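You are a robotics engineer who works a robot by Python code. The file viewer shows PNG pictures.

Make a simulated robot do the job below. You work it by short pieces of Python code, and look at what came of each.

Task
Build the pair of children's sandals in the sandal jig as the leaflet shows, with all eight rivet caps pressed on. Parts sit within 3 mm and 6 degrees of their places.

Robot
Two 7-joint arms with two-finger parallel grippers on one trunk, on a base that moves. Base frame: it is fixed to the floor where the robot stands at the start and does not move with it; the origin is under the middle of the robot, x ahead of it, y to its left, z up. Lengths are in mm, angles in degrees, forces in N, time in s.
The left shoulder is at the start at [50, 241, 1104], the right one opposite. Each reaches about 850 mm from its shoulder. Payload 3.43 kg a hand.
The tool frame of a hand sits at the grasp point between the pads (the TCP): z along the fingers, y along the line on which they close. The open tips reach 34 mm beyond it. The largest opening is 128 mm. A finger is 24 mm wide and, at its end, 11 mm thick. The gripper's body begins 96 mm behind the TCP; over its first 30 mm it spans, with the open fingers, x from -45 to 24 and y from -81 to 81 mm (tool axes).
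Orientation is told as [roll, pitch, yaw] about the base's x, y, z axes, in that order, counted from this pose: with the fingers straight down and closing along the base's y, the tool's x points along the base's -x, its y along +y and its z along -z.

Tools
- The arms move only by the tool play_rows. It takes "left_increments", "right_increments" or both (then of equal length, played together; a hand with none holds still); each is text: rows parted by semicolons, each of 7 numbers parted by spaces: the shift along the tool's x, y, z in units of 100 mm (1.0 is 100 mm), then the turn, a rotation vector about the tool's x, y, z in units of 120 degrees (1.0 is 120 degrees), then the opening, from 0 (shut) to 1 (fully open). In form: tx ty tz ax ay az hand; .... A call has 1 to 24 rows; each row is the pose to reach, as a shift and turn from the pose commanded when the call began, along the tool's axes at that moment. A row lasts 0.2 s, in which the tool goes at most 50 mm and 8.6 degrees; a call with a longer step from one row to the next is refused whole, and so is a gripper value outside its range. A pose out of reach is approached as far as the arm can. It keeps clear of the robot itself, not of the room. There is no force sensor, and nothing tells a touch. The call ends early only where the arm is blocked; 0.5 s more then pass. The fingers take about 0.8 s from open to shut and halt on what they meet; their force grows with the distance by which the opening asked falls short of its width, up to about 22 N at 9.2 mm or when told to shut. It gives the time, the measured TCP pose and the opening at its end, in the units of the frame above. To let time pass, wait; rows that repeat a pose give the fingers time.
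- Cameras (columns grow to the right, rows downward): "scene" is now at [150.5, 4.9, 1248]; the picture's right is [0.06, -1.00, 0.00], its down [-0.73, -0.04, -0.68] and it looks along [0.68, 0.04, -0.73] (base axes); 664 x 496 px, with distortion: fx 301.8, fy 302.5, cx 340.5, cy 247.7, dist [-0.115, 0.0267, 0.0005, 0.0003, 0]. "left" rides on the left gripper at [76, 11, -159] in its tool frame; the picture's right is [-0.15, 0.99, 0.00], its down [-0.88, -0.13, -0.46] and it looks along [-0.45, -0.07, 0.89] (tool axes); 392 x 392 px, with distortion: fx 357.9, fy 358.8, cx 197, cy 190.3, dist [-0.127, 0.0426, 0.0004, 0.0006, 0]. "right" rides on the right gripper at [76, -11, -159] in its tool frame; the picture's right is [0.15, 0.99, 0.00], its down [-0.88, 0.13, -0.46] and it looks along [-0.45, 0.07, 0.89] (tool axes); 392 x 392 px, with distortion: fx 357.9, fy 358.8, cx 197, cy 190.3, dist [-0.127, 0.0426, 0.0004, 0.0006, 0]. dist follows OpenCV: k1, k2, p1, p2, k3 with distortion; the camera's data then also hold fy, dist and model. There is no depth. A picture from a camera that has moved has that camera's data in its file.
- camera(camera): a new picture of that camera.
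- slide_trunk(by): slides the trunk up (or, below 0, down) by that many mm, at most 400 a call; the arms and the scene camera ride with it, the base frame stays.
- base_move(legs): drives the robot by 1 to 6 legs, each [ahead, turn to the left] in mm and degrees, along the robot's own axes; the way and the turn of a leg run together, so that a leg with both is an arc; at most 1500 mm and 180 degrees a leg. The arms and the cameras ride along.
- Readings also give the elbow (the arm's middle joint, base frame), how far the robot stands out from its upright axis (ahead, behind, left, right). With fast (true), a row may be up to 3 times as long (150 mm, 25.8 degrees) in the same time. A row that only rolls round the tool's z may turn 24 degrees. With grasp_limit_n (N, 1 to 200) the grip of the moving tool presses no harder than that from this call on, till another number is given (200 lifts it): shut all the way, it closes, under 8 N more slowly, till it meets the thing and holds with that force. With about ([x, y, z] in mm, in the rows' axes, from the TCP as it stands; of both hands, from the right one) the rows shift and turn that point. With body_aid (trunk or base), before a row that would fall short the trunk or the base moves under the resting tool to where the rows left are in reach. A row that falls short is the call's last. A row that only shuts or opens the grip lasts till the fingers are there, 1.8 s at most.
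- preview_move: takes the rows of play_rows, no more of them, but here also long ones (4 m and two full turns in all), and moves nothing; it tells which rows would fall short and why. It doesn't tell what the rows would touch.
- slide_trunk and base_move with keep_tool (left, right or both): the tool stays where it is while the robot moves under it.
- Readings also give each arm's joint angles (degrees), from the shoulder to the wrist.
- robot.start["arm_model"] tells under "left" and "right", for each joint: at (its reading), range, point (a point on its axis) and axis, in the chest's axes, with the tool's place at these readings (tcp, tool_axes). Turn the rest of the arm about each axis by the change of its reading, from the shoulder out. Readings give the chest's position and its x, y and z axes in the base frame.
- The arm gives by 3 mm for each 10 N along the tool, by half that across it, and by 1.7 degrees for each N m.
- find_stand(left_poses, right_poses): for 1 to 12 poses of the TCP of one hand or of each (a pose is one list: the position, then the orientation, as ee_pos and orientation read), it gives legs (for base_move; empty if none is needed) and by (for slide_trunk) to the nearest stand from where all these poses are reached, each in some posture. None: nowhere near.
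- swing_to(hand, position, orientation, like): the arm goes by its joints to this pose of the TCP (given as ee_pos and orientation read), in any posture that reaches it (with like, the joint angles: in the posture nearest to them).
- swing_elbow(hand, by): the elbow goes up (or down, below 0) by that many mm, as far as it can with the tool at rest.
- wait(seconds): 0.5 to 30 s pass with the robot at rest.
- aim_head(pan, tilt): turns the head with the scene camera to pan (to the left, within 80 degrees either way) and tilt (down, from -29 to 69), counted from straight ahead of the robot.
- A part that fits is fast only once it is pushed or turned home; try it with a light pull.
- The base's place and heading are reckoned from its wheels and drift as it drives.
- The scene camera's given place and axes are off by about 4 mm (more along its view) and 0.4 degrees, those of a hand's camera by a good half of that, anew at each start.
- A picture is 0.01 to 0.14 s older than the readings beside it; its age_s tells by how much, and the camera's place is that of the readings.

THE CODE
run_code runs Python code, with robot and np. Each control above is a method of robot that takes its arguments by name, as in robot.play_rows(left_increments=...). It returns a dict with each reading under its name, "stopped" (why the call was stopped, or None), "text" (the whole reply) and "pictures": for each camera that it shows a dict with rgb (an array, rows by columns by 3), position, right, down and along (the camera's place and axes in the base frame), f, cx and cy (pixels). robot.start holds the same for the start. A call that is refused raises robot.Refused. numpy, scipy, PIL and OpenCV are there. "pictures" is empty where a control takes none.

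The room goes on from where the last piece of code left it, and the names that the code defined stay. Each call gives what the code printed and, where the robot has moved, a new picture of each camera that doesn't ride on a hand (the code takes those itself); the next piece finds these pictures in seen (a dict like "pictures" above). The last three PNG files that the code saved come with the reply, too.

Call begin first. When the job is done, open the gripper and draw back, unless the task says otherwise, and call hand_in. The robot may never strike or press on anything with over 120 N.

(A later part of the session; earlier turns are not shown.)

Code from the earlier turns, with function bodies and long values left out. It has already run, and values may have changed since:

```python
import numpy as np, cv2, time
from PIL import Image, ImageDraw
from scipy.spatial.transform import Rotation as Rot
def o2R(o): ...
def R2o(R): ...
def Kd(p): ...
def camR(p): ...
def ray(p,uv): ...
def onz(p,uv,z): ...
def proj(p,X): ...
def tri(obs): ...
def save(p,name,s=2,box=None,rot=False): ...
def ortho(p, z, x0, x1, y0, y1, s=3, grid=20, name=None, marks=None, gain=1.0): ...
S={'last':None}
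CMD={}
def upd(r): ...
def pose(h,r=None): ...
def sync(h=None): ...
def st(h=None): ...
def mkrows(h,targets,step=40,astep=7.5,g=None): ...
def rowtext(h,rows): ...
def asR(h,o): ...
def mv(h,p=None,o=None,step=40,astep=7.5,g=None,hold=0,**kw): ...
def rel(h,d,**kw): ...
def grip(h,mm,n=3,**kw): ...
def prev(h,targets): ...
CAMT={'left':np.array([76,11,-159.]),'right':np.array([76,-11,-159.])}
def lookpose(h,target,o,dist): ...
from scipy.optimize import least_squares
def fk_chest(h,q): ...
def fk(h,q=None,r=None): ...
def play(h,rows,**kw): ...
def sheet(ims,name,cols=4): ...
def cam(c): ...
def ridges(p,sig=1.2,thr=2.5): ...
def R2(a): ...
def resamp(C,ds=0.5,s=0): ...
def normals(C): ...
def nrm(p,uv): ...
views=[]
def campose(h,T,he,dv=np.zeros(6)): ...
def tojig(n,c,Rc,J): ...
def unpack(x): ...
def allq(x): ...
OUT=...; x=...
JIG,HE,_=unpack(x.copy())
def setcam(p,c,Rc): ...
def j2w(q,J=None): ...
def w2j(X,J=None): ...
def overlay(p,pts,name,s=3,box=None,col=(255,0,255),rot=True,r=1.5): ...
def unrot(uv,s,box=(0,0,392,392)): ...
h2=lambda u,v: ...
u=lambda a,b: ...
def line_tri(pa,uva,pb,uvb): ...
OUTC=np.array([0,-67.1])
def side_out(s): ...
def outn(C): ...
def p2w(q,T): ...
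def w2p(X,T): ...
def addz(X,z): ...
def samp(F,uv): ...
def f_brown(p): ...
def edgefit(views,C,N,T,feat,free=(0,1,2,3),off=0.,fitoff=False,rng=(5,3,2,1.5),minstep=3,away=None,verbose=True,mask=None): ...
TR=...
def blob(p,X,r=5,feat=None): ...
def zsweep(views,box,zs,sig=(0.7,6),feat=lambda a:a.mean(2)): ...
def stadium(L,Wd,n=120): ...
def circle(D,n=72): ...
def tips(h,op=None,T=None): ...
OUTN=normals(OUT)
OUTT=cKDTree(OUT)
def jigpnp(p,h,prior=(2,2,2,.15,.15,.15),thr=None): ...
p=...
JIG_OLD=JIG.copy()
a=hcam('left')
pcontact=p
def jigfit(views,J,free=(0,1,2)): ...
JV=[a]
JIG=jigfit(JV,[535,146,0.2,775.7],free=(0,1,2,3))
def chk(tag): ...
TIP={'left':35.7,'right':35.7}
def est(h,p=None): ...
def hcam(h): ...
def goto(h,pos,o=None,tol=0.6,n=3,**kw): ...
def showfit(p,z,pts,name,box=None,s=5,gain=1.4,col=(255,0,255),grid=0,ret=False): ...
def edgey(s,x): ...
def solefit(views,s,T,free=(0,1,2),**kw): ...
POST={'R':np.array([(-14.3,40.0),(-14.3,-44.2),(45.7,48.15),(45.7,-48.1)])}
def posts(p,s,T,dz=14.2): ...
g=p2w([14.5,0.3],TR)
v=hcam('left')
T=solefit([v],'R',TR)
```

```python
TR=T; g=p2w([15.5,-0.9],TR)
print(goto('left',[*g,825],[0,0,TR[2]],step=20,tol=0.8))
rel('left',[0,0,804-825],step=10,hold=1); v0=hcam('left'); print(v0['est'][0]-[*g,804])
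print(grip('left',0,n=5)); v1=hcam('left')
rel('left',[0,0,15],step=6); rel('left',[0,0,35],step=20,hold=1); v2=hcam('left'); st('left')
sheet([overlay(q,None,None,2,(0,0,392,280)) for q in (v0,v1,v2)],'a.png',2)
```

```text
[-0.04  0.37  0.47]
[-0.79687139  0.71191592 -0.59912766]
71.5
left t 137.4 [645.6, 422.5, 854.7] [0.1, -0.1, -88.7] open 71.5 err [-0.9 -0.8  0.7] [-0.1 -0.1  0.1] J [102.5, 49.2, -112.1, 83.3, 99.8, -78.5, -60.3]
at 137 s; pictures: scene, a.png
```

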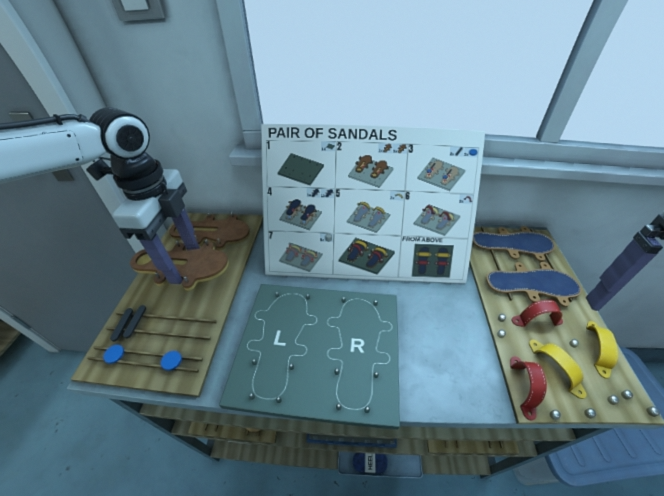

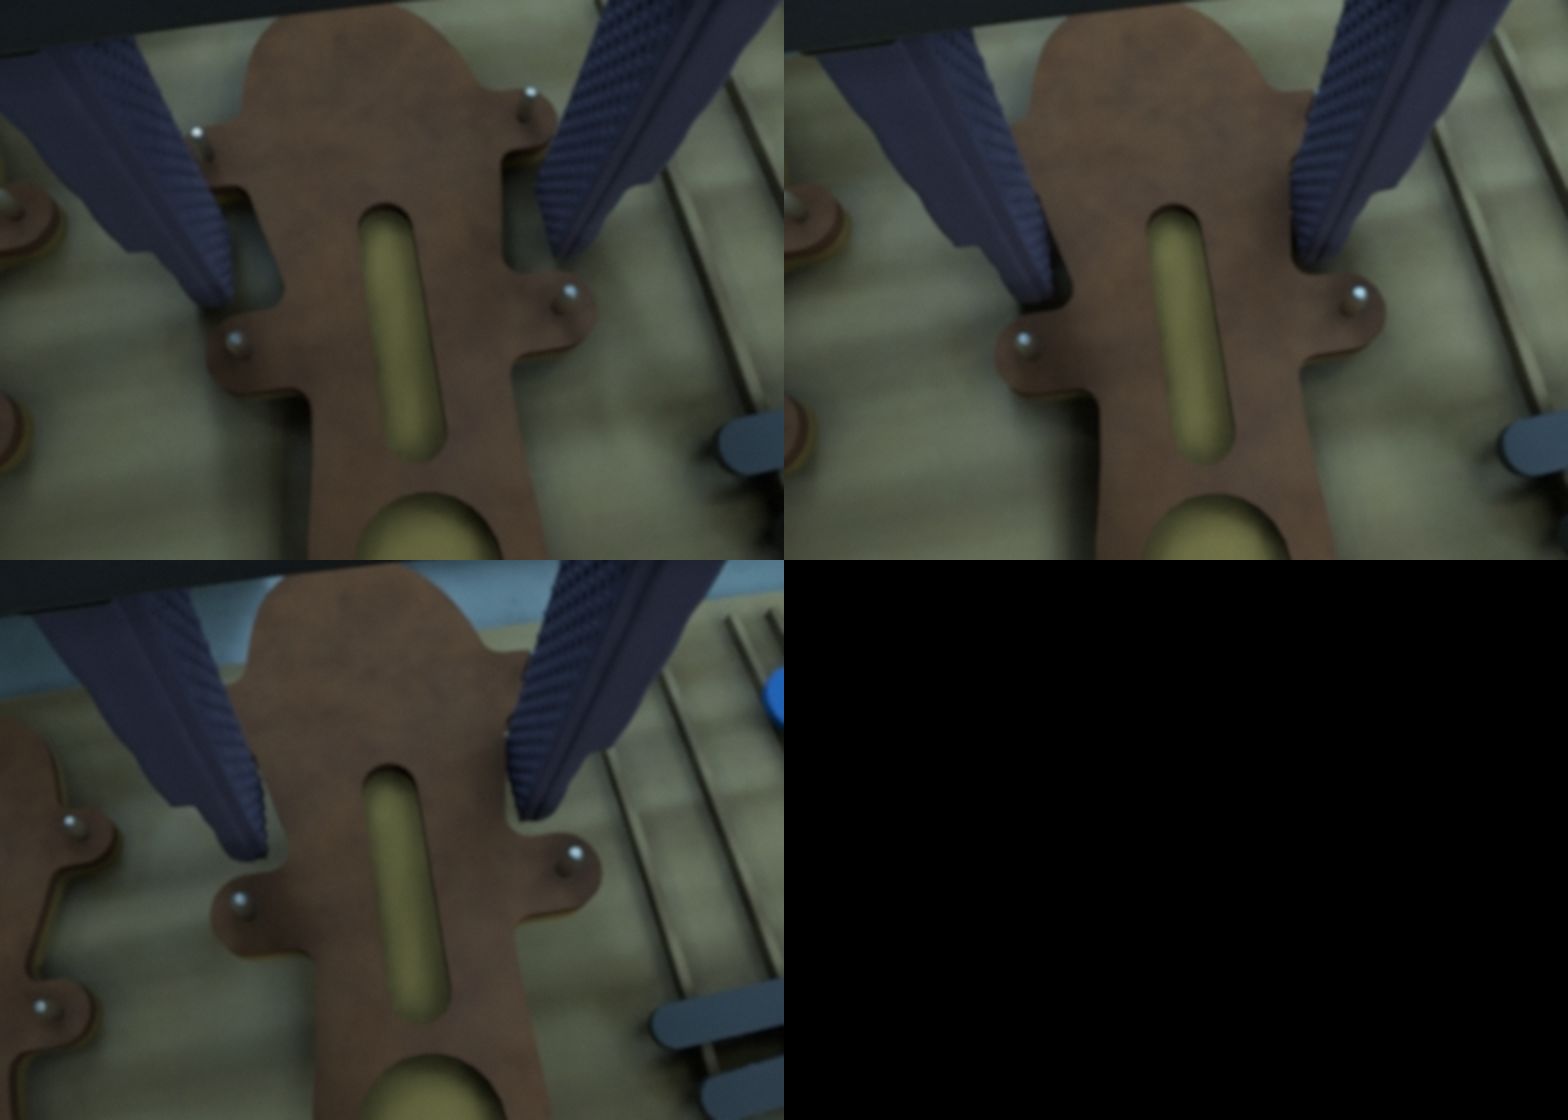

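```python
def yawof(R): return R2o(R)[2]
def inhand(T,E):  # part pose relative to the TCP, in the hand's yaw frame
    y=yawof(E[1]); return np.r_[(T[:2]-E[0][:2])@R2(y),T[2]-y,T[3]-E[0][2]]
def outhand(H,E):
    y=yawof(E[1]); return np.r_[E[0][:2]+R2(y)@H[:2],y+H[2],E[0][2]+H[3]]
def tcpfor(T,H):
    y=T[2]-H[2]; return np.r_[T[:2]-R2(y)@H[:2],T[3]-H[3]],[0,0,y]
def seat(s,J=None,z=12.0):
    J=JIG if J is None else J
    return np.r_[j2w(OUTC*[1,1 if s=='R' else -1],J),J[2],J[3]+z]
T1=solefit([v1],'R',TR); H=inhand(T1,v1['est']); print(H)
T2=solefit([v2],'R',outhand(H,v2['est'])); H=inhand(T2,v2['est']); print(H)
pos,o=tcpfor(seat('R'),H); print(pos,o)
mv('left',[600,330,880],[0,0,-60],step=30,astep=6); mv('left',pos+[0,0,60],o,step=30,astep=6); mv('left',pos+[0,0,25],step=15,hold=2)
v=hcam('left'); J=jigfit([v],JIG); T=solefit([v],'R',outhand(H,v['est'])); print('err',T-seat('R',J)); st('left')
overlay(v,addz(np.r_[j2w(OUT[::8],J),j2w(OUT[::8]*[1,-1],J)],J[3]),'a.png',3,(0,0,392,280));
```

```text
fit [647.16 437.86 -89.19 778.35] off 1.3 n 231 mad 0.29
[-15.27704842   1.10552039  -0.3702191  -25.05395253]
fit [646.86 438.68 -89.2  829.7 ] off 1.3 n 237 mad 0.3
[-15.53376386   0.93096448  -0.38102583 -25.05395253]
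[550.15810211  77.37912491 812.45395253] [0, 0, np.float64(0.32447480311055393)]
jig [533.58 144.88  -0.02 775.4 ] n 393 rms 0.17
fit [534.03  77.55  -0.21 812.  ] off 1.3 n 241 mad 0.2
err [ 0.48073227 -0.22708684 -0.18391576 24.60416414]
left t 142.6 [550.4, 77.3, 836.0] [-0.2, 0.2, 0.0] open 71.5 err [ 0.2 -0.1 -1.5] [-0.2  0.2 -0.3] J [106.2, 6.4, -114.4, 94.2, 106.0, -67.0, 78.1]
at 143 s; pictures: scene, a.png
```

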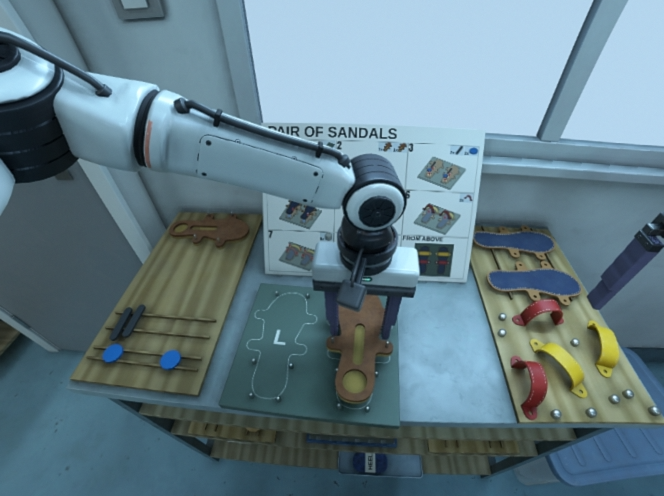

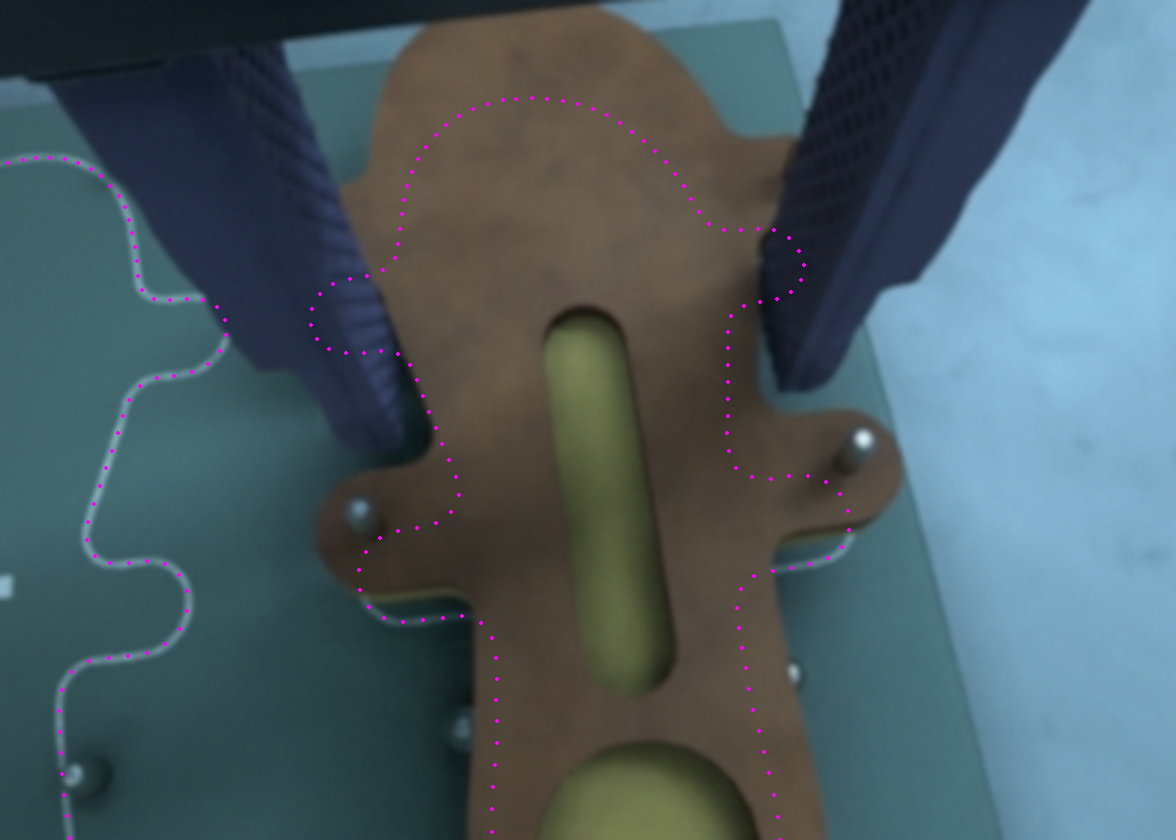

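```python
def solestep(s,dz,corr=True):
    v=hcam('left'); J=jigfit([v],JIG); T=solefit([v],s,outhand(H,v['est']),verbose=False); e=T-seat(s,J); print('err',e.round(2),'H',inhand(T,v['est']).round(2))
    if dz is not None:
        o=R2o(CMD['left'][1]); o[2]-=e[2] if corr else 0
        mv('left',CMD['left'][0]+(np.r_[-e[:2]*0.8,dz] if corr else [0,0,dz]),o,step=5,hold=1)
    return v,e
solestep('R',-11); solestep('R',-6); solestep('R',-4); v,e=solestep('R',None); st('left'); overlay(v,None,'a.png',3,(0,0,392,280));
```

```text
jig [533.57 144.88  -0.02 775.4 ] n 398 rms 0.17
err [ 0.47 -0.23 -0.18 24.6 ] H [-15.32   1.05  -0.3  -25.05]
jig [533.17 144.27  -0.   775.4 ] n 387 rms 0.15
err [ 0.68  0.8   0.17 14.09] H [-15.18   0.99  -0.33 -25.05]
jig [533.37 144.51   0.06 775.4 ] n 396 rms 0.19
err [-0.1  -0.49  0.1   7.98] H [-15.12   1.03  -0.3  -25.05]
jig [534.25 144.99  -0.04 775.4 ] n 369 rms 0.2
err [-0.57  0.61  0.21  4.92] H [-15.09   1.    -0.3  -25.05]
left t 145.0 [549.9, 77.5, 818.7] [-0.2, 0.2, 0.6] open 71.5 err [0.6 0.2 2.2] [-0.2  0.2  0.4] J [104.2, 6.1, -115.8, 94.1, 103.9, -65.3, 79.3]
at 145 s; pictures: scene, a.png
```

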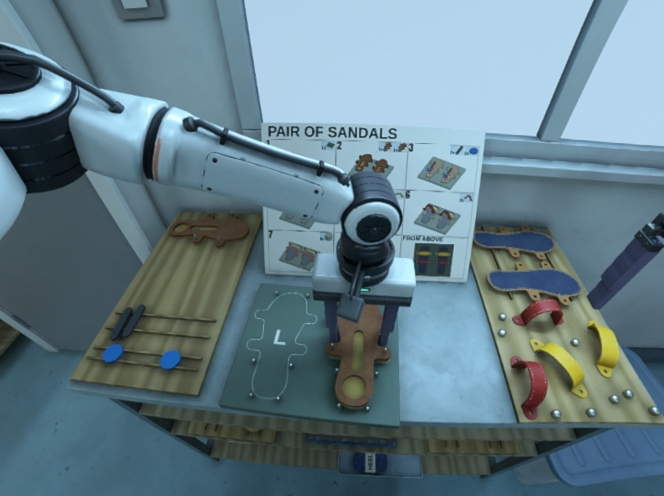

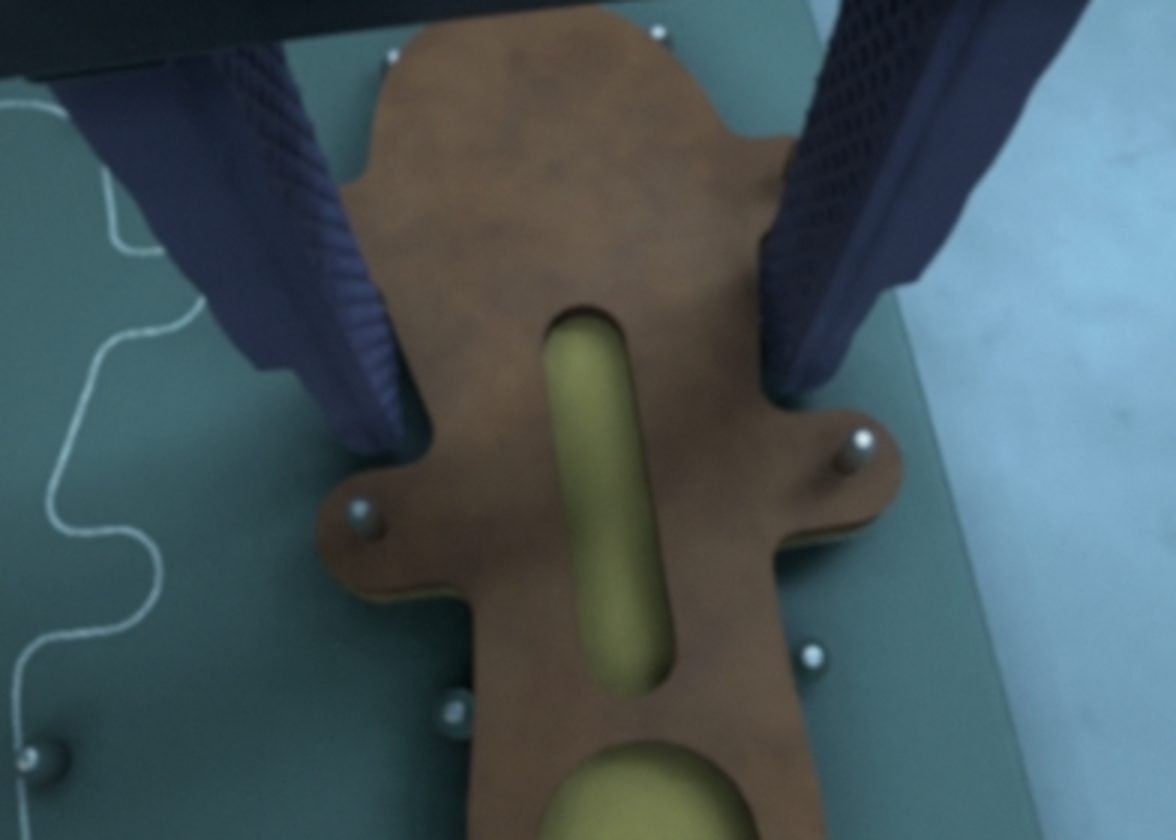

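```python
def visz(v,h='left'):
    dv,n=jigpnp(v,h,prior=(3,3,5,.2,.2,.2)); return (v['cmd'][h][0]+dv[:3]).round(2),dv[2].round(2),n
print(visz(v))
for dz in (-3,-2):
    solestep('R',dz); v=hcam('left'); print(CMD['left'][0].round(1),visz(v))
v,e=solestep('R',None); st('left'); overlay(v,None,'a.png',3,(0,0,392,280));
```

```text
(array([549.28,  78.43, 816.03]), np.float64(-0.43), np.int64(359))
jig [534.25 144.99  -0.05 775.4 ] n 374 rms 0.21
err [-0.57  0.61  0.23  4.92] H [-15.11   1.    -0.29 -25.05]
[549.8  76.8 813.5] (array([549.57,  77.16, 812.21]), np.float64(-1.24), np.int64(345))
jig [533.51 145.25   0.05 775.4 ] n 351 rms 0.18
err [-0.23 -0.37 -0.25  0.87] H [-15.1    1.06  -0.27 -25.05]
[550.   77.1 811.5] (array([550.06,  77.12, 811.79]), np.float64(0.34), np.int64(364))
jig [533.02 144.75   0.16 775.4 ] n 369 rms 0.14
err [ 0.47 -0.12 -0.26 -0.13] H [-15.06   1.1   -0.29 -25.05]
left t 146.1 [549.0, 76.8, 812.4] [0.0, 0.2, 0.2] open 71.5 err [-1.  -0.3  0.9] [-0.   0.2 -0.1] J [103.6, 5.6, -116.0, 93.5, 103.6, -65.2, 78.9]
at 146 s; pictures: scene, a.png
```

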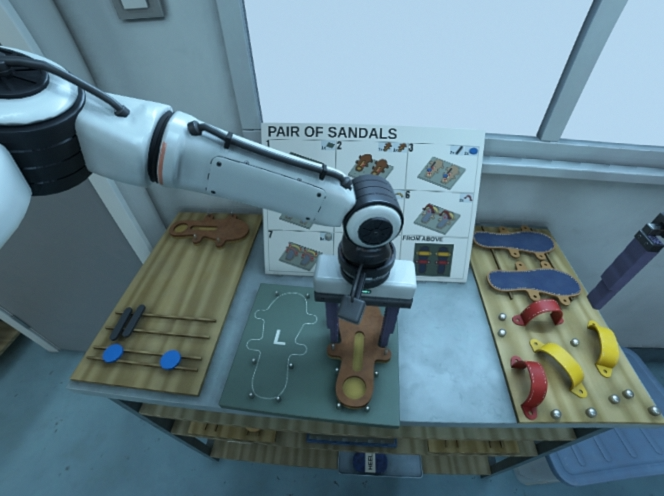

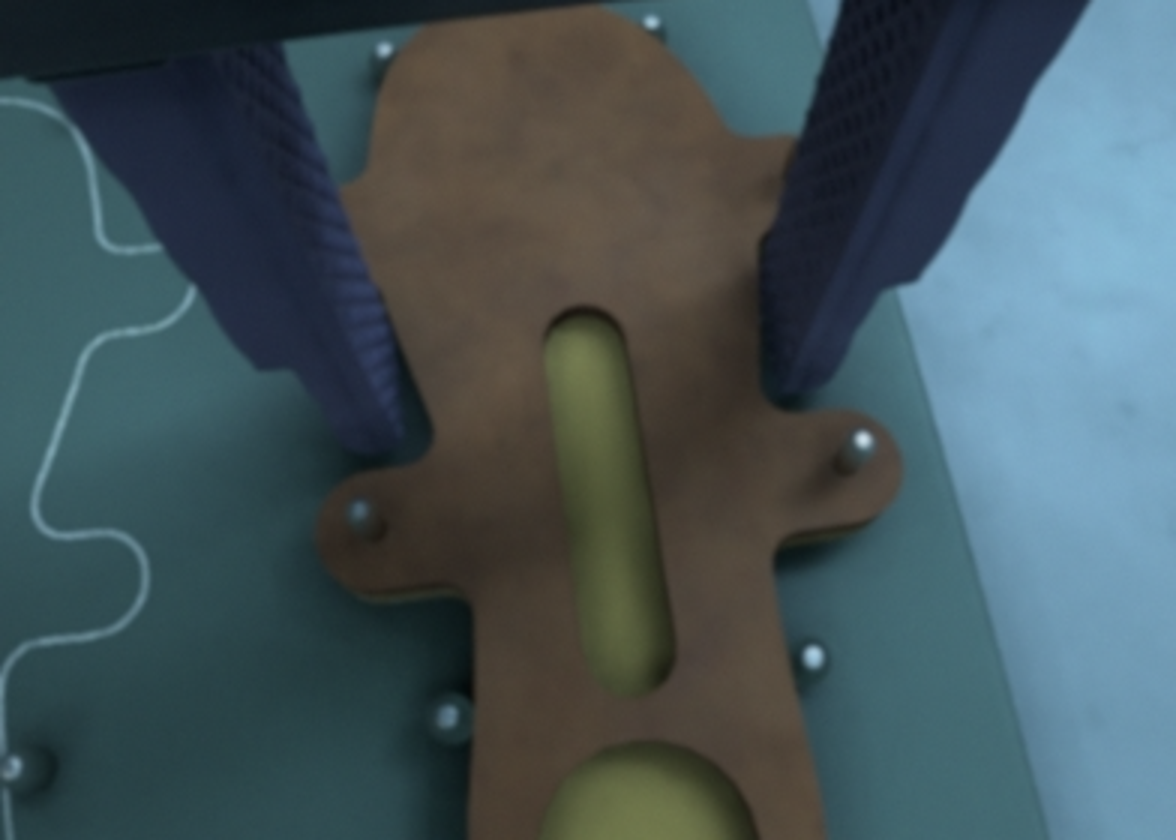

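```python
grip('left',86,n=4); rel('left',[0,0,25],step=10); rel('left',[0,0,50],step=25,hold=1)
v=hcam('left'); J=jigfit([v],JIG); T=solefit([v],'R',seat('R',J),free=(0,1,2,3)); print(T-seat('R',J)); overlay(v,None,'a.png',2.5,(0,0,392,280))
print(prev('left',[([650,440,900],[0,0,0]),([740,465,860],[0,-10,3]),([757,467,804],[0,-10,3])]))
mv('left',[650,440,890],[0,0,0],g=1); mv('left',[720,455,870],[0,-10,3],hold=2)
v=hcam('left'); TL=solefit([v],'L',[801,452,-86,778.35],rng=(6,6,4,3,2,1.5)); showfit(v,TL[3],p2w(side_out('L')[::6],TL),'b.png',gain=1.8); print(w2p(posts(v,'L',TL),TL)-POST['L'],p2w(POST['L'],TL))
```

```text
jig [534.97 144.45   1.43 775.4 ] n 243 rms 0.41
fit [534.58  77.54  -0.16 787.37] off 1.3 n 284 mad 0.2
[-2.06683177  0.17117978 -1.59420855 -0.02680791]
every row is in reach
fit [799.6  452.23 -87.36 778.35] off 1.3 n 211 mad 0.3
[[-0.54467004 -0.96907304]
 [-0.44594658 -1.2752065 ]
 [-0.61335065 -0.88804895]
 [-0.43654016 -1.11561097]] [[758.9844364  464.66921218]
 [843.09497968 468.54948389]
 [753.60813444 404.35737357]
 [849.75587542 408.79295732]]
at 153 s; pictures: scene, a.png, b.png
```

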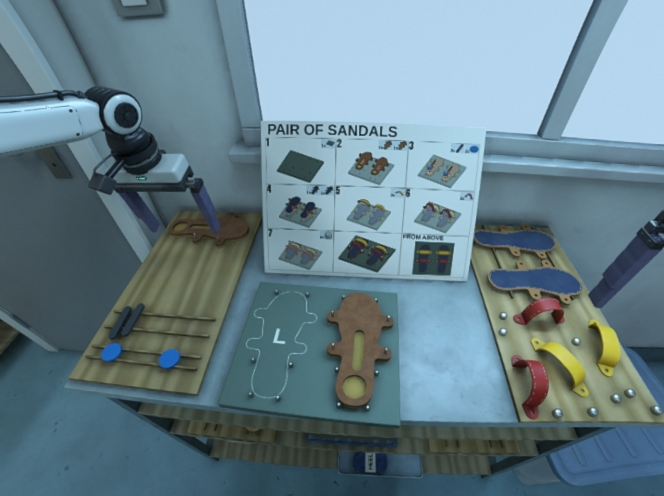

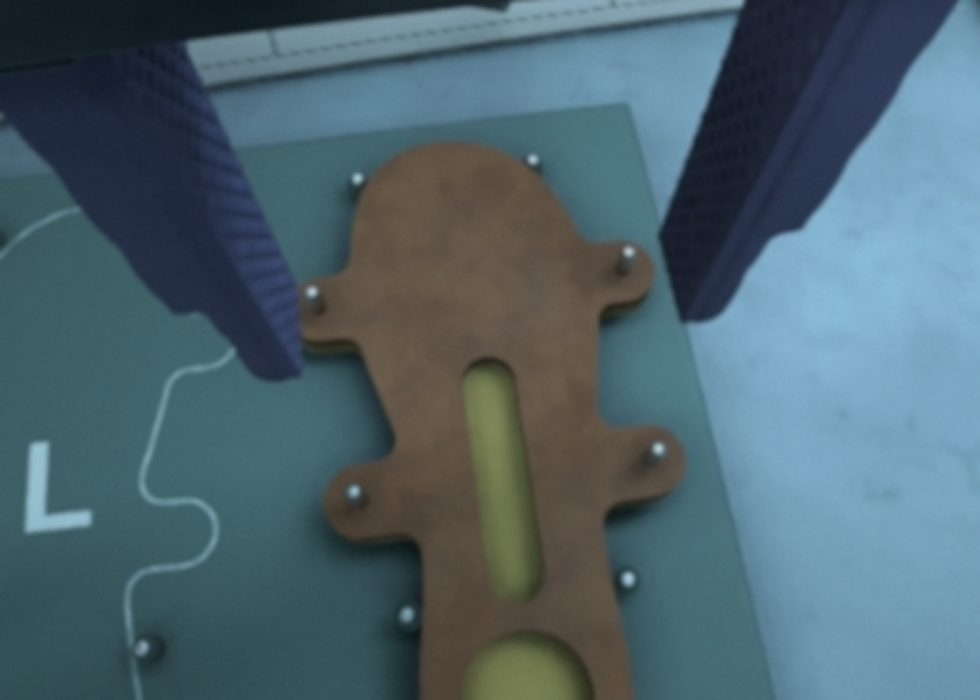

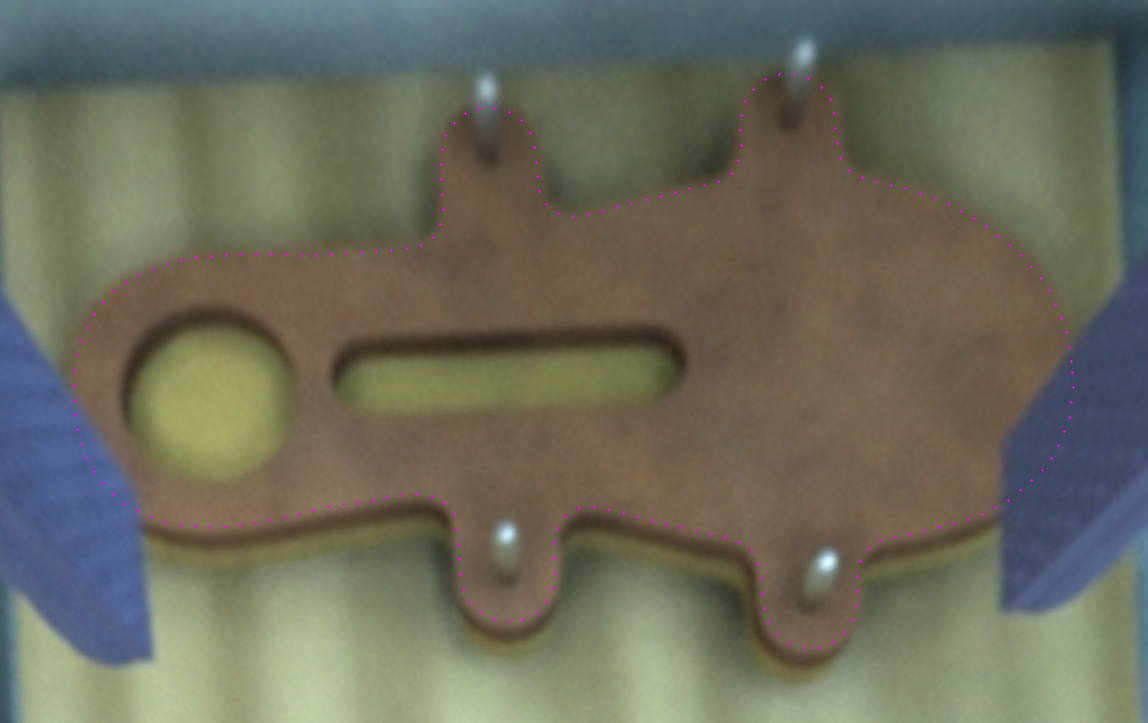

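```python
def tipto(h,tip,o): return np.array(tip,float)-o2R(o)[:,2]*TIP[h]
o=[0,-10,2.6]; pos=tipto('left',[756.5,465.1,770.5],o); print(pos)
print(goto('left',pos+[0,0,35],o,g=42/128,step=20,tol=0.8)); v0=hcam('left')
rel('left',[0,0,-35],step=10,hold=1); v1=hcam('left'); print(v1['est'][0]-pos)
print(grip('left',0,n=4)); v2=hcam('left')
sheet([overlay(q,None,None,2,(0,0,392,280)) for q in (v0,v1,v2)],'a.png',2)
```

```text
[750.30714174 464.81878395 805.65763678]
[ 0.37 -0.26  1.19]
[-0.723598    1.29380905  3.62950204]
20.7
at 157 s; pictures: scene, a.png
```

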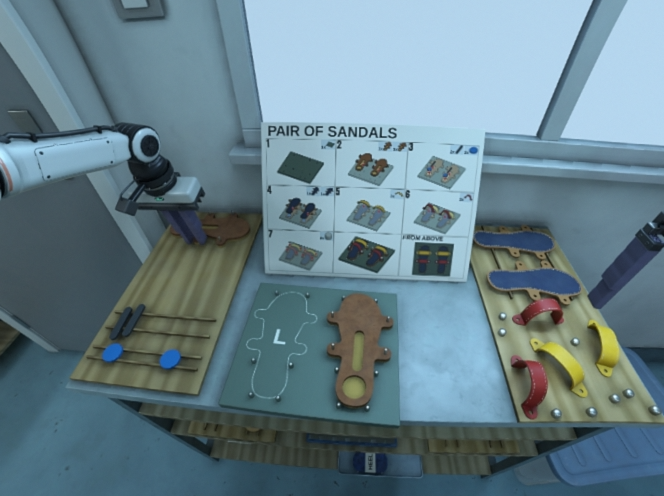

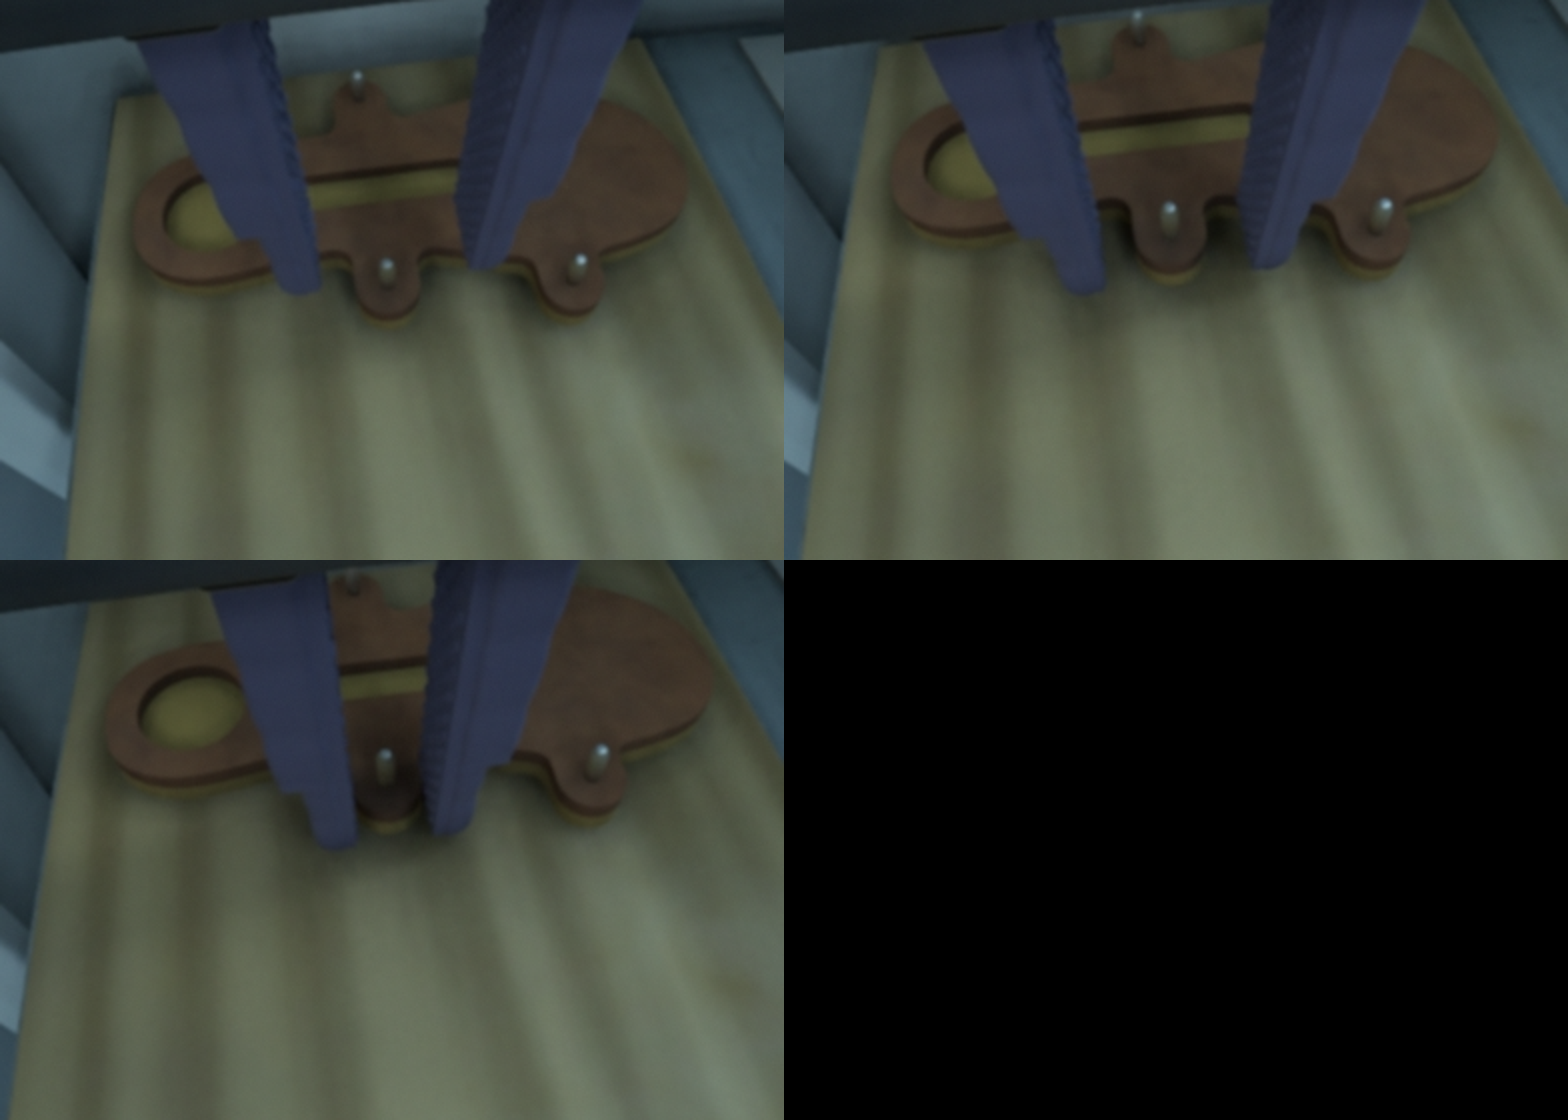

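```python
st('left'); print(S['last']['chest position'],fk('left')[0],CMD['left'][0],v2['est'][0])
for q in (v0,v1,v2): solefit([q],'L',TL,free=(0,1,2,3)); print(q['est'][0],q['cmd']['left'][0],q['pose']['left'][0],q['fk']['left'][0])
```

```text
left t 157.3 [750.3, 464.4, 810.0] [-0.5, -10.3, 2.7] open 20.7 err [-0.1 -1.2  4.3] [-0.5 -0.3  0. ] J [96.8, 37.5, -119.4, 55.9, 107.0, -62.6, 14.7]
[136.1, 71.0, 1103.8] [749.2468791  465.72417859 809.63169475] [750.35970466 465.58503546 805.65763678] [749.72039576 465.1124945  808.27655398]
fit [799.15 452.7  -87.34 778.84] off 1.3 n 172 mad 0.2
[750.51168704 464.56032278 841.83548729] [750.35970466 465.58503546 840.65763678] [750.2 464.8 842.9] [751.12114867 464.16193331 842.60231566]
fit [799.09 453.7  -87.38 775.41] off 1.3 n 171 mad 0.2
[749.58354374 466.11259301 809.28713882] [750.35970466 465.58503546 805.65763678] [750.3 465.8 811.3] [749.08436871 466.60698208 811.95746627]
fit [801.6  452.83 -86.88 777.08] off 1.3 n 161 mad 0.19
[749.72039576 465.1124945  808.27655398] [750.35970466 465.58503546 805.65763678] [750.3 464.4 810. ] [749.2468791  465.72417859 809.63169475]
at 157 s; pictures: none, as the robot has not moved
```

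```python
rel('left',[0,0,4.5],step=5); grip('left',32,n=3); rel('left',[-2.5,0,3],step=5); rel('left',[0,0,-7.5],step=4,hold=1); st('left')
print(grip('left',0,n=4)); v=hcam('left'); st('left'); T=solefit([v],'L',TL,free=(0,1,2,3)); overlay(v,None,'a.png',2.5,(0,0,392,280));
```

```text
left t 160.3 [748.1, 467.0, 806.0] [-0.1, -10.0, 2.6] open 31.6 err [0.2 1.4 0.3] [-0.1 -0.  -0. ] J [96.6, 37.8, -119.3, 56.8, 106.3, -62.6, 15.3]
20.7
left t 161.7 [748.1, 466.8, 806.0] [-0.1, -10.0, 2.6] open 20.7 err [0.2 1.2 0.3] [-0.1 -0.  -0. ] J [96.6, 37.8, -119.3, 56.8, 106.3, -62.6, 15.3]
fit [802.4  453.35 -86.81 778.4 ] off 1.3 n 152 mad 0.19
at 162 s; pictures: scene, a.png
```

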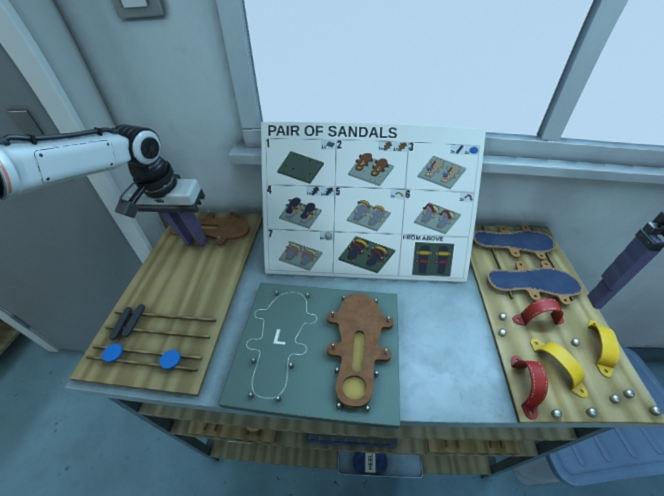

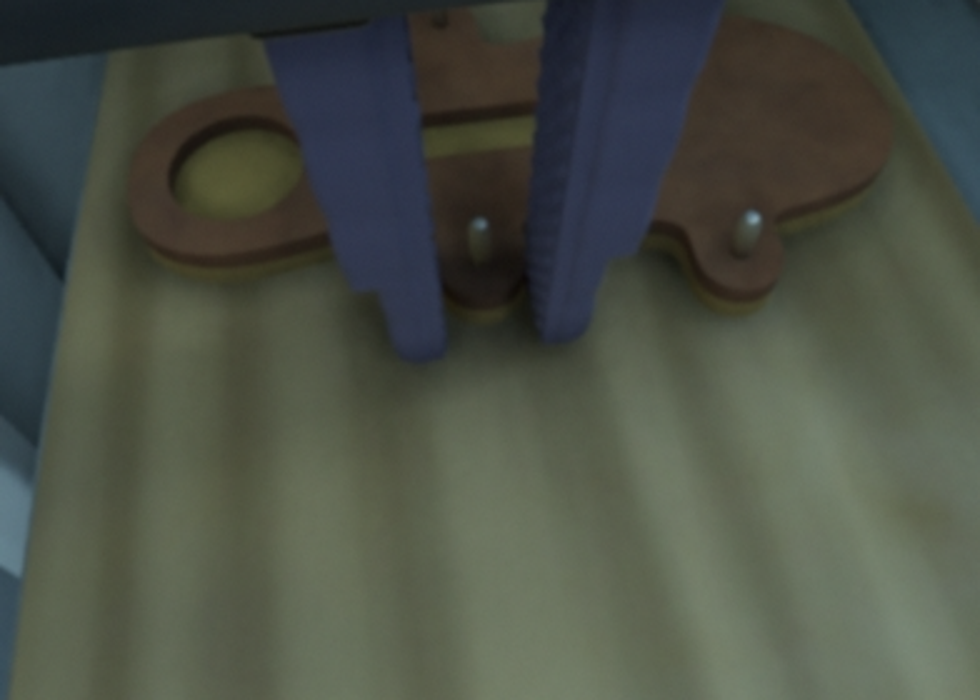

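```python
rel('left',[0,0,2],step=5); rel('left',[-130,-7,0],step=12,hold=1); rel('left',[0,0,-2],step=5); v=hcam('left'); T=solefit([v],'L',T+[-130,-7,0,0]); 
grip('left',32,n=3); rel('left',[-2,0,10],step=5); rel('left',[0,0,55],step=20,g=92/128)
TL=T.copy(); TL[3]=778.35; g=p2w([15.5,0.9],TL)
mv('left',[*g,870],[0,0,TL[2]]); print(goto('left',[*g,850],tol=0.8))
v=hcam('left'); TL=solefit([v],'L',TL); print(w2p(posts(v,'L',TL),TL)-POST['L'])
showfit(v,TL[3],np.r_[p2w(side_out('L')[::6],TL),tips('left')[:,:2]],'a.png');
```

```text
fit [672.45 446.69 -86.75 778.4 ] off 1.3 n 160 mad 0.19
[-0.4   0.22 -0.01]
fit [672.16 447.05 -87.1  778.35] off 1.3 n 281 mad 0.2
[[ 0.15950565 -0.15134313]
 [ 0.0342688  -0.39549996]
 [ 0.07246702  0.05232424]
 [ 0.0582787  -0.17750239]]
at 173 s; pictures: scene, a.png
```

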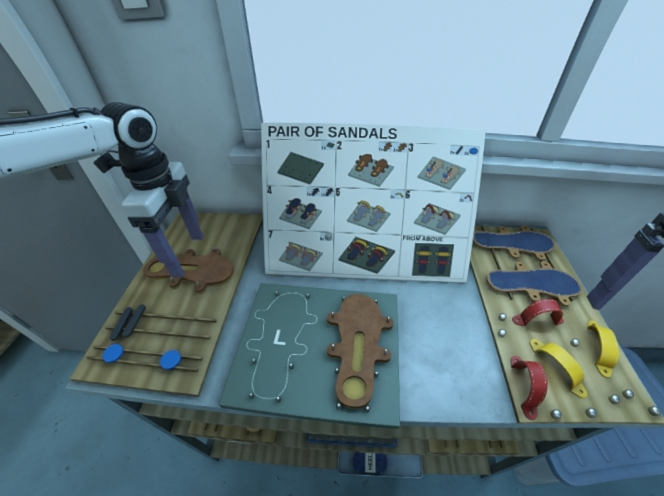

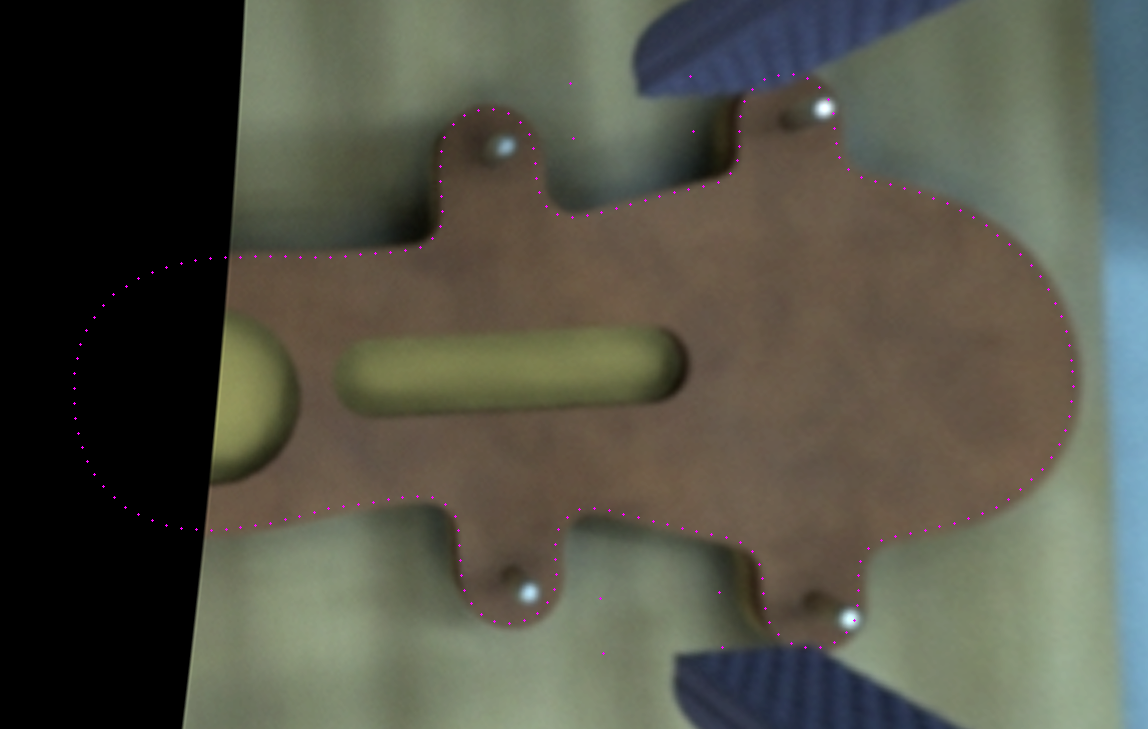

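```python
# pins in the jig frame from the calibration views (old jig pose, refined camera poses)
_,_,dvs=unpack(x); CV=[]
for i,(h,p_,n) in enumerate(views):
    q=dict(p_); setcam(q,*campose(h,p_['cmd'][h],HE[h],dvs[i])); CV.append(q)
PINS=[]
for q0 in [(93,-35),(93,-93),(-45,-36),(-45,-99),(-99,-47),(-99,-88)]:
    res_=[]
    for sg in (1,-1):
        X=np.r_[j2w(np.array(q0)*[1,sg],JIG_OLD),787]
        for r_ in (7,4):
            obs=[]
            for p_ in CV:
                uv,a_=blob(p_,X,r_)
                if a_>60: obs.append((p_,uv))
            X,e=tri(obs); obs=[o_ for o_,e_ in zip(obs,e) if e_<2*np.median(e)+.3]; X,e=tri(obs)
        res_.append(np.r_[w2j(X,JIG_OLD)*[1,sg],X[2]-JIG_OLD[3]]); print(res_[-1].round(2),len(e),max(e))
    m=np.mean(res_,0); PINS+= [m,m*[1,-1,1]]
PINS=np.array(PINS)
g=p2w([16,0.9],TL)
print(goto('left',[*g,825],[0,0,TL[2]],step=20,tol=0.8))
rel('left',[0,0,804-825],step=10,hold=1); v0=hcam('left'); print(v0['est'][0]-[*g,804])
print(grip('left',0,n=5)); v1=hcam('left')
rel('left',[0,0,15],step=6); rel('left',[0,0,35],step=20,hold=1); v2=hcam('left'); st('left')
T1=solefit([v1],'L',TL); H=inhand(T1,v1['est']); print(H)
T2=solefit([v2],'L',outhand(H,v2['est'])); H=inhand(T2,v2['est']); print(H)
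pos,o=tcpfor(seat('L'),H); print(pos,o)
mv('left',[600,350,880],[0,0,-55],step=30,astep=6); mv('left',pos+[0,0,60],o,step=30,astep=6); mv('left',pos+[0,0,25],step=15,hold=2)
v=hcam('left'); overlay(v,np.c_[j2w(PINS[:,:2]),PINS[:,2]+JIG[3]],'a.png',3,(0,0,392,280));
```

```text
[ 92.09 -34.6   10.29] 11 0.33
[ 92.52 -34.15   9.42] 12 0.22
[ 91.36 -94.22  10.05] 13 0.43
[ 91.41 -93.89   9.38] 9 0.37
[-46.25 -36.97   9.95] 14 0.85
[-46.26 -36.59   9.53] 14 0.42
[-45.72 -98.7    9.89] 11 0.47
[-45.84 -98.38   9.  ] 12 0.23
[-99.33 -45.33   9.83] 13 0.61
[-99.48 -44.94   9.41] 12 0.46
[-99.38 -86.93  10.14] 10 0.5
[-99.65 -86.7    9.14] 10 0.3
[-0.21 -0.19 -0.13]
[-0.30344399  1.06973534  0.12119813]
71.2
left t 179.0 [673.8, 431.7, 854.0] [0.1, -0.2, -87.1] open 71.2 err [ 0.5 -0.   0. ] [-0.2 -0.1 -0. ] J [102.5, 44.5, -113.6, 73.8, 102.9, -78.4, -63.8]
fit [672.4  446.75 -87.28 778.35] off 1.3 n 234 mad 0.3
[-15.00609068  -0.3843857   -0.16450324 -26.00487645]
fit [673.22 446.33 -87.15 828.11] off 1.3 n 244 mad 0.3
[-15.10597234  -0.33299633  -0.06818422 -26.00487645]
[549.85767517 212.75810287 813.40487645] [0, 0, np.float64(0.011633196129273861)]
at 184 s; pictures: scene, a.png
```

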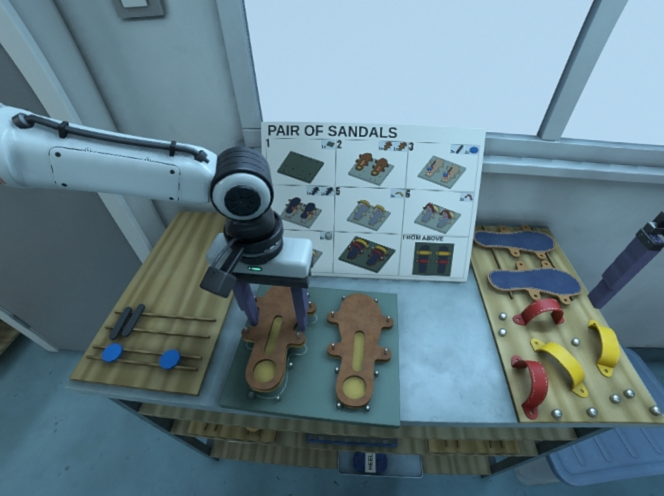

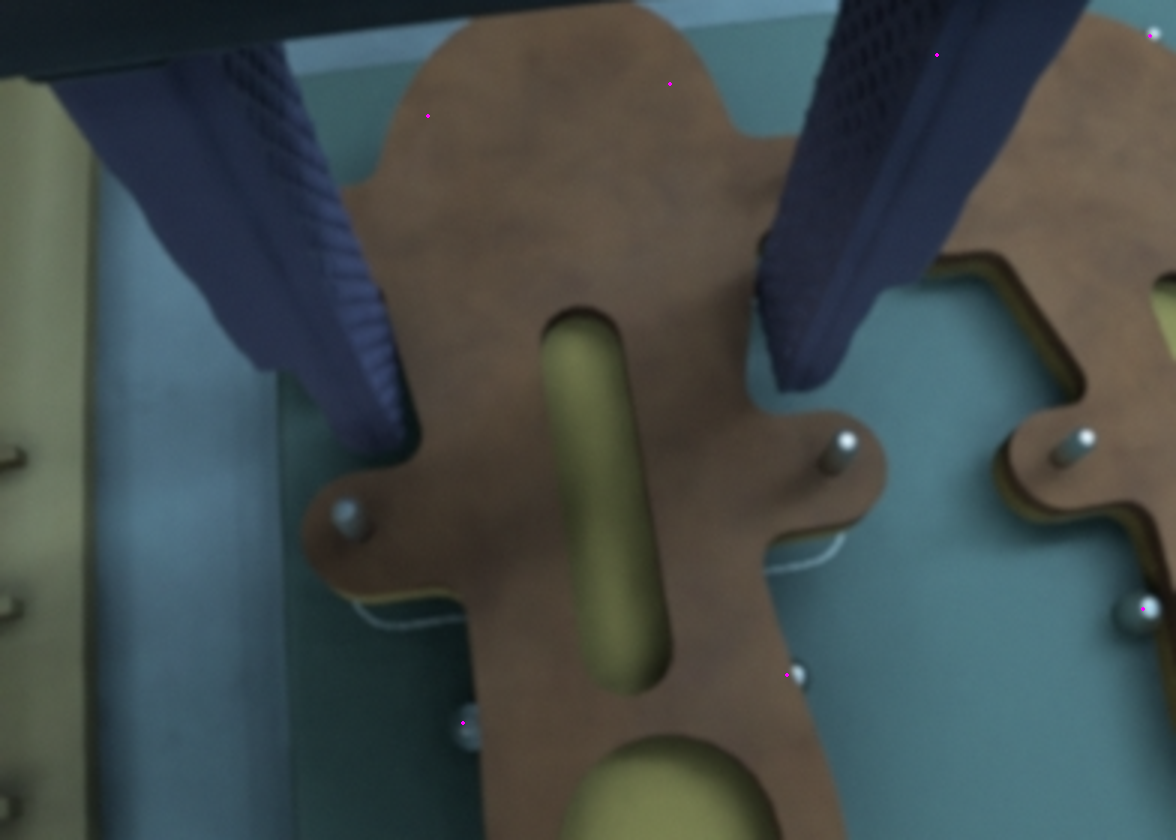

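```python
def pinoff(p,J=None,L=None,r=4,amp=45,verbose=True):
    J=JIG if J is None else J; L=PINS if L is None else L; out=[]
    for q in L:
        X=np.r_[j2w(q[:2],J),J[3]+q[2]]; uv,a=blob(p,X,r)
        if a>amp: out.append(np.r_[q[:2],onz(p,uv,X[2])[:2]-X[:2],a])
    out=np.array(out); m=np.median(out[:,2:4],0); ok=np.linalg.norm(out[:,2:4]-m,axis=1)<1.0
    if verbose: print(out.round(1).tolist())
    return out[ok,2:4].mean(0) if ok.any() else m
def solestep(s,dz,corr=True):
    v=hcam('left'); J=JIG.copy(); J[:2]+=pinoff(v); T=solefit([v],s,outhand(H,v['est']),verbose=False); e=T-seat(s,J); print('err',e.round(2),'H',inhand(T,v['est']).round(2))
    if dz is not None:
        o=R2o(CMD['left'][1]); o[2]-=e[2]*0.6 if corr else 0
        mv('left',CMD['left'][0]+(np.r_[-e[:2]*0.7,dz] if corr else [0,0,dz]),o,step=5,hold=1)
    return v,e
solestep('L',-11); solestep('L',-4); solestep('L',-4); v,e=solestep('L',None); st('left'); overlay(v,None,'a.png',3,(0,0,392,280));
```

```text
[[91.4, -94.1, 1.1, -2.0, 99.7], [-46.3, -36.8, 0.1, -1.4, 159.8], [-46.3, 36.8, -0.0, -2.2, 97.3]]
err [ 0.28  1.4  -0.2  24.38] H [-14.91  -0.3   -0.12 -26.  ]
[[92.3, 34.4, 4.4, -5.6, 45.5], [-46.3, 36.8, -0.6, -1.3, 124.4]]
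err [-1.06  2.78  0.1  14.15] H [-14.76  -0.33  -0.15 -26.  ]
[[92.3, 34.4, 5.0, -5.5, 45.5], [-46.3, 36.8, -0.0, -2.2, 111.8], [-45.8, 98.5, -1.0, -1.0, 47.8]]
err [ 1.51 -0.91  0.12 10.28] H [-14.69  -0.36  -0.15 -26.  ]
[[92.3, 34.4, 1.1, -2.4, 72.3], [91.4, 94.1, -0.2, -0.7, 101.3], [-46.3, 36.8, -0.2, -1.1, 137.2], [-45.8, 98.5, -1.1, -0.7, 62.9]]
err [ 0.12 -0.8   0.11  5.93] H [-14.83  -0.39  -0.07 -26.  ]
left t 186.3 [549.5, 211.9, 819.2] [0.0, 0.2, 0.2] open 71.2 err [ 0.2  1.4 -0.2] [-0.   0.2  0.2] J [105.8, 29.6, -118.0, 108.0, 97.9, -67.2, 70.6]
at 186 s; pictures: scene, a.png
```

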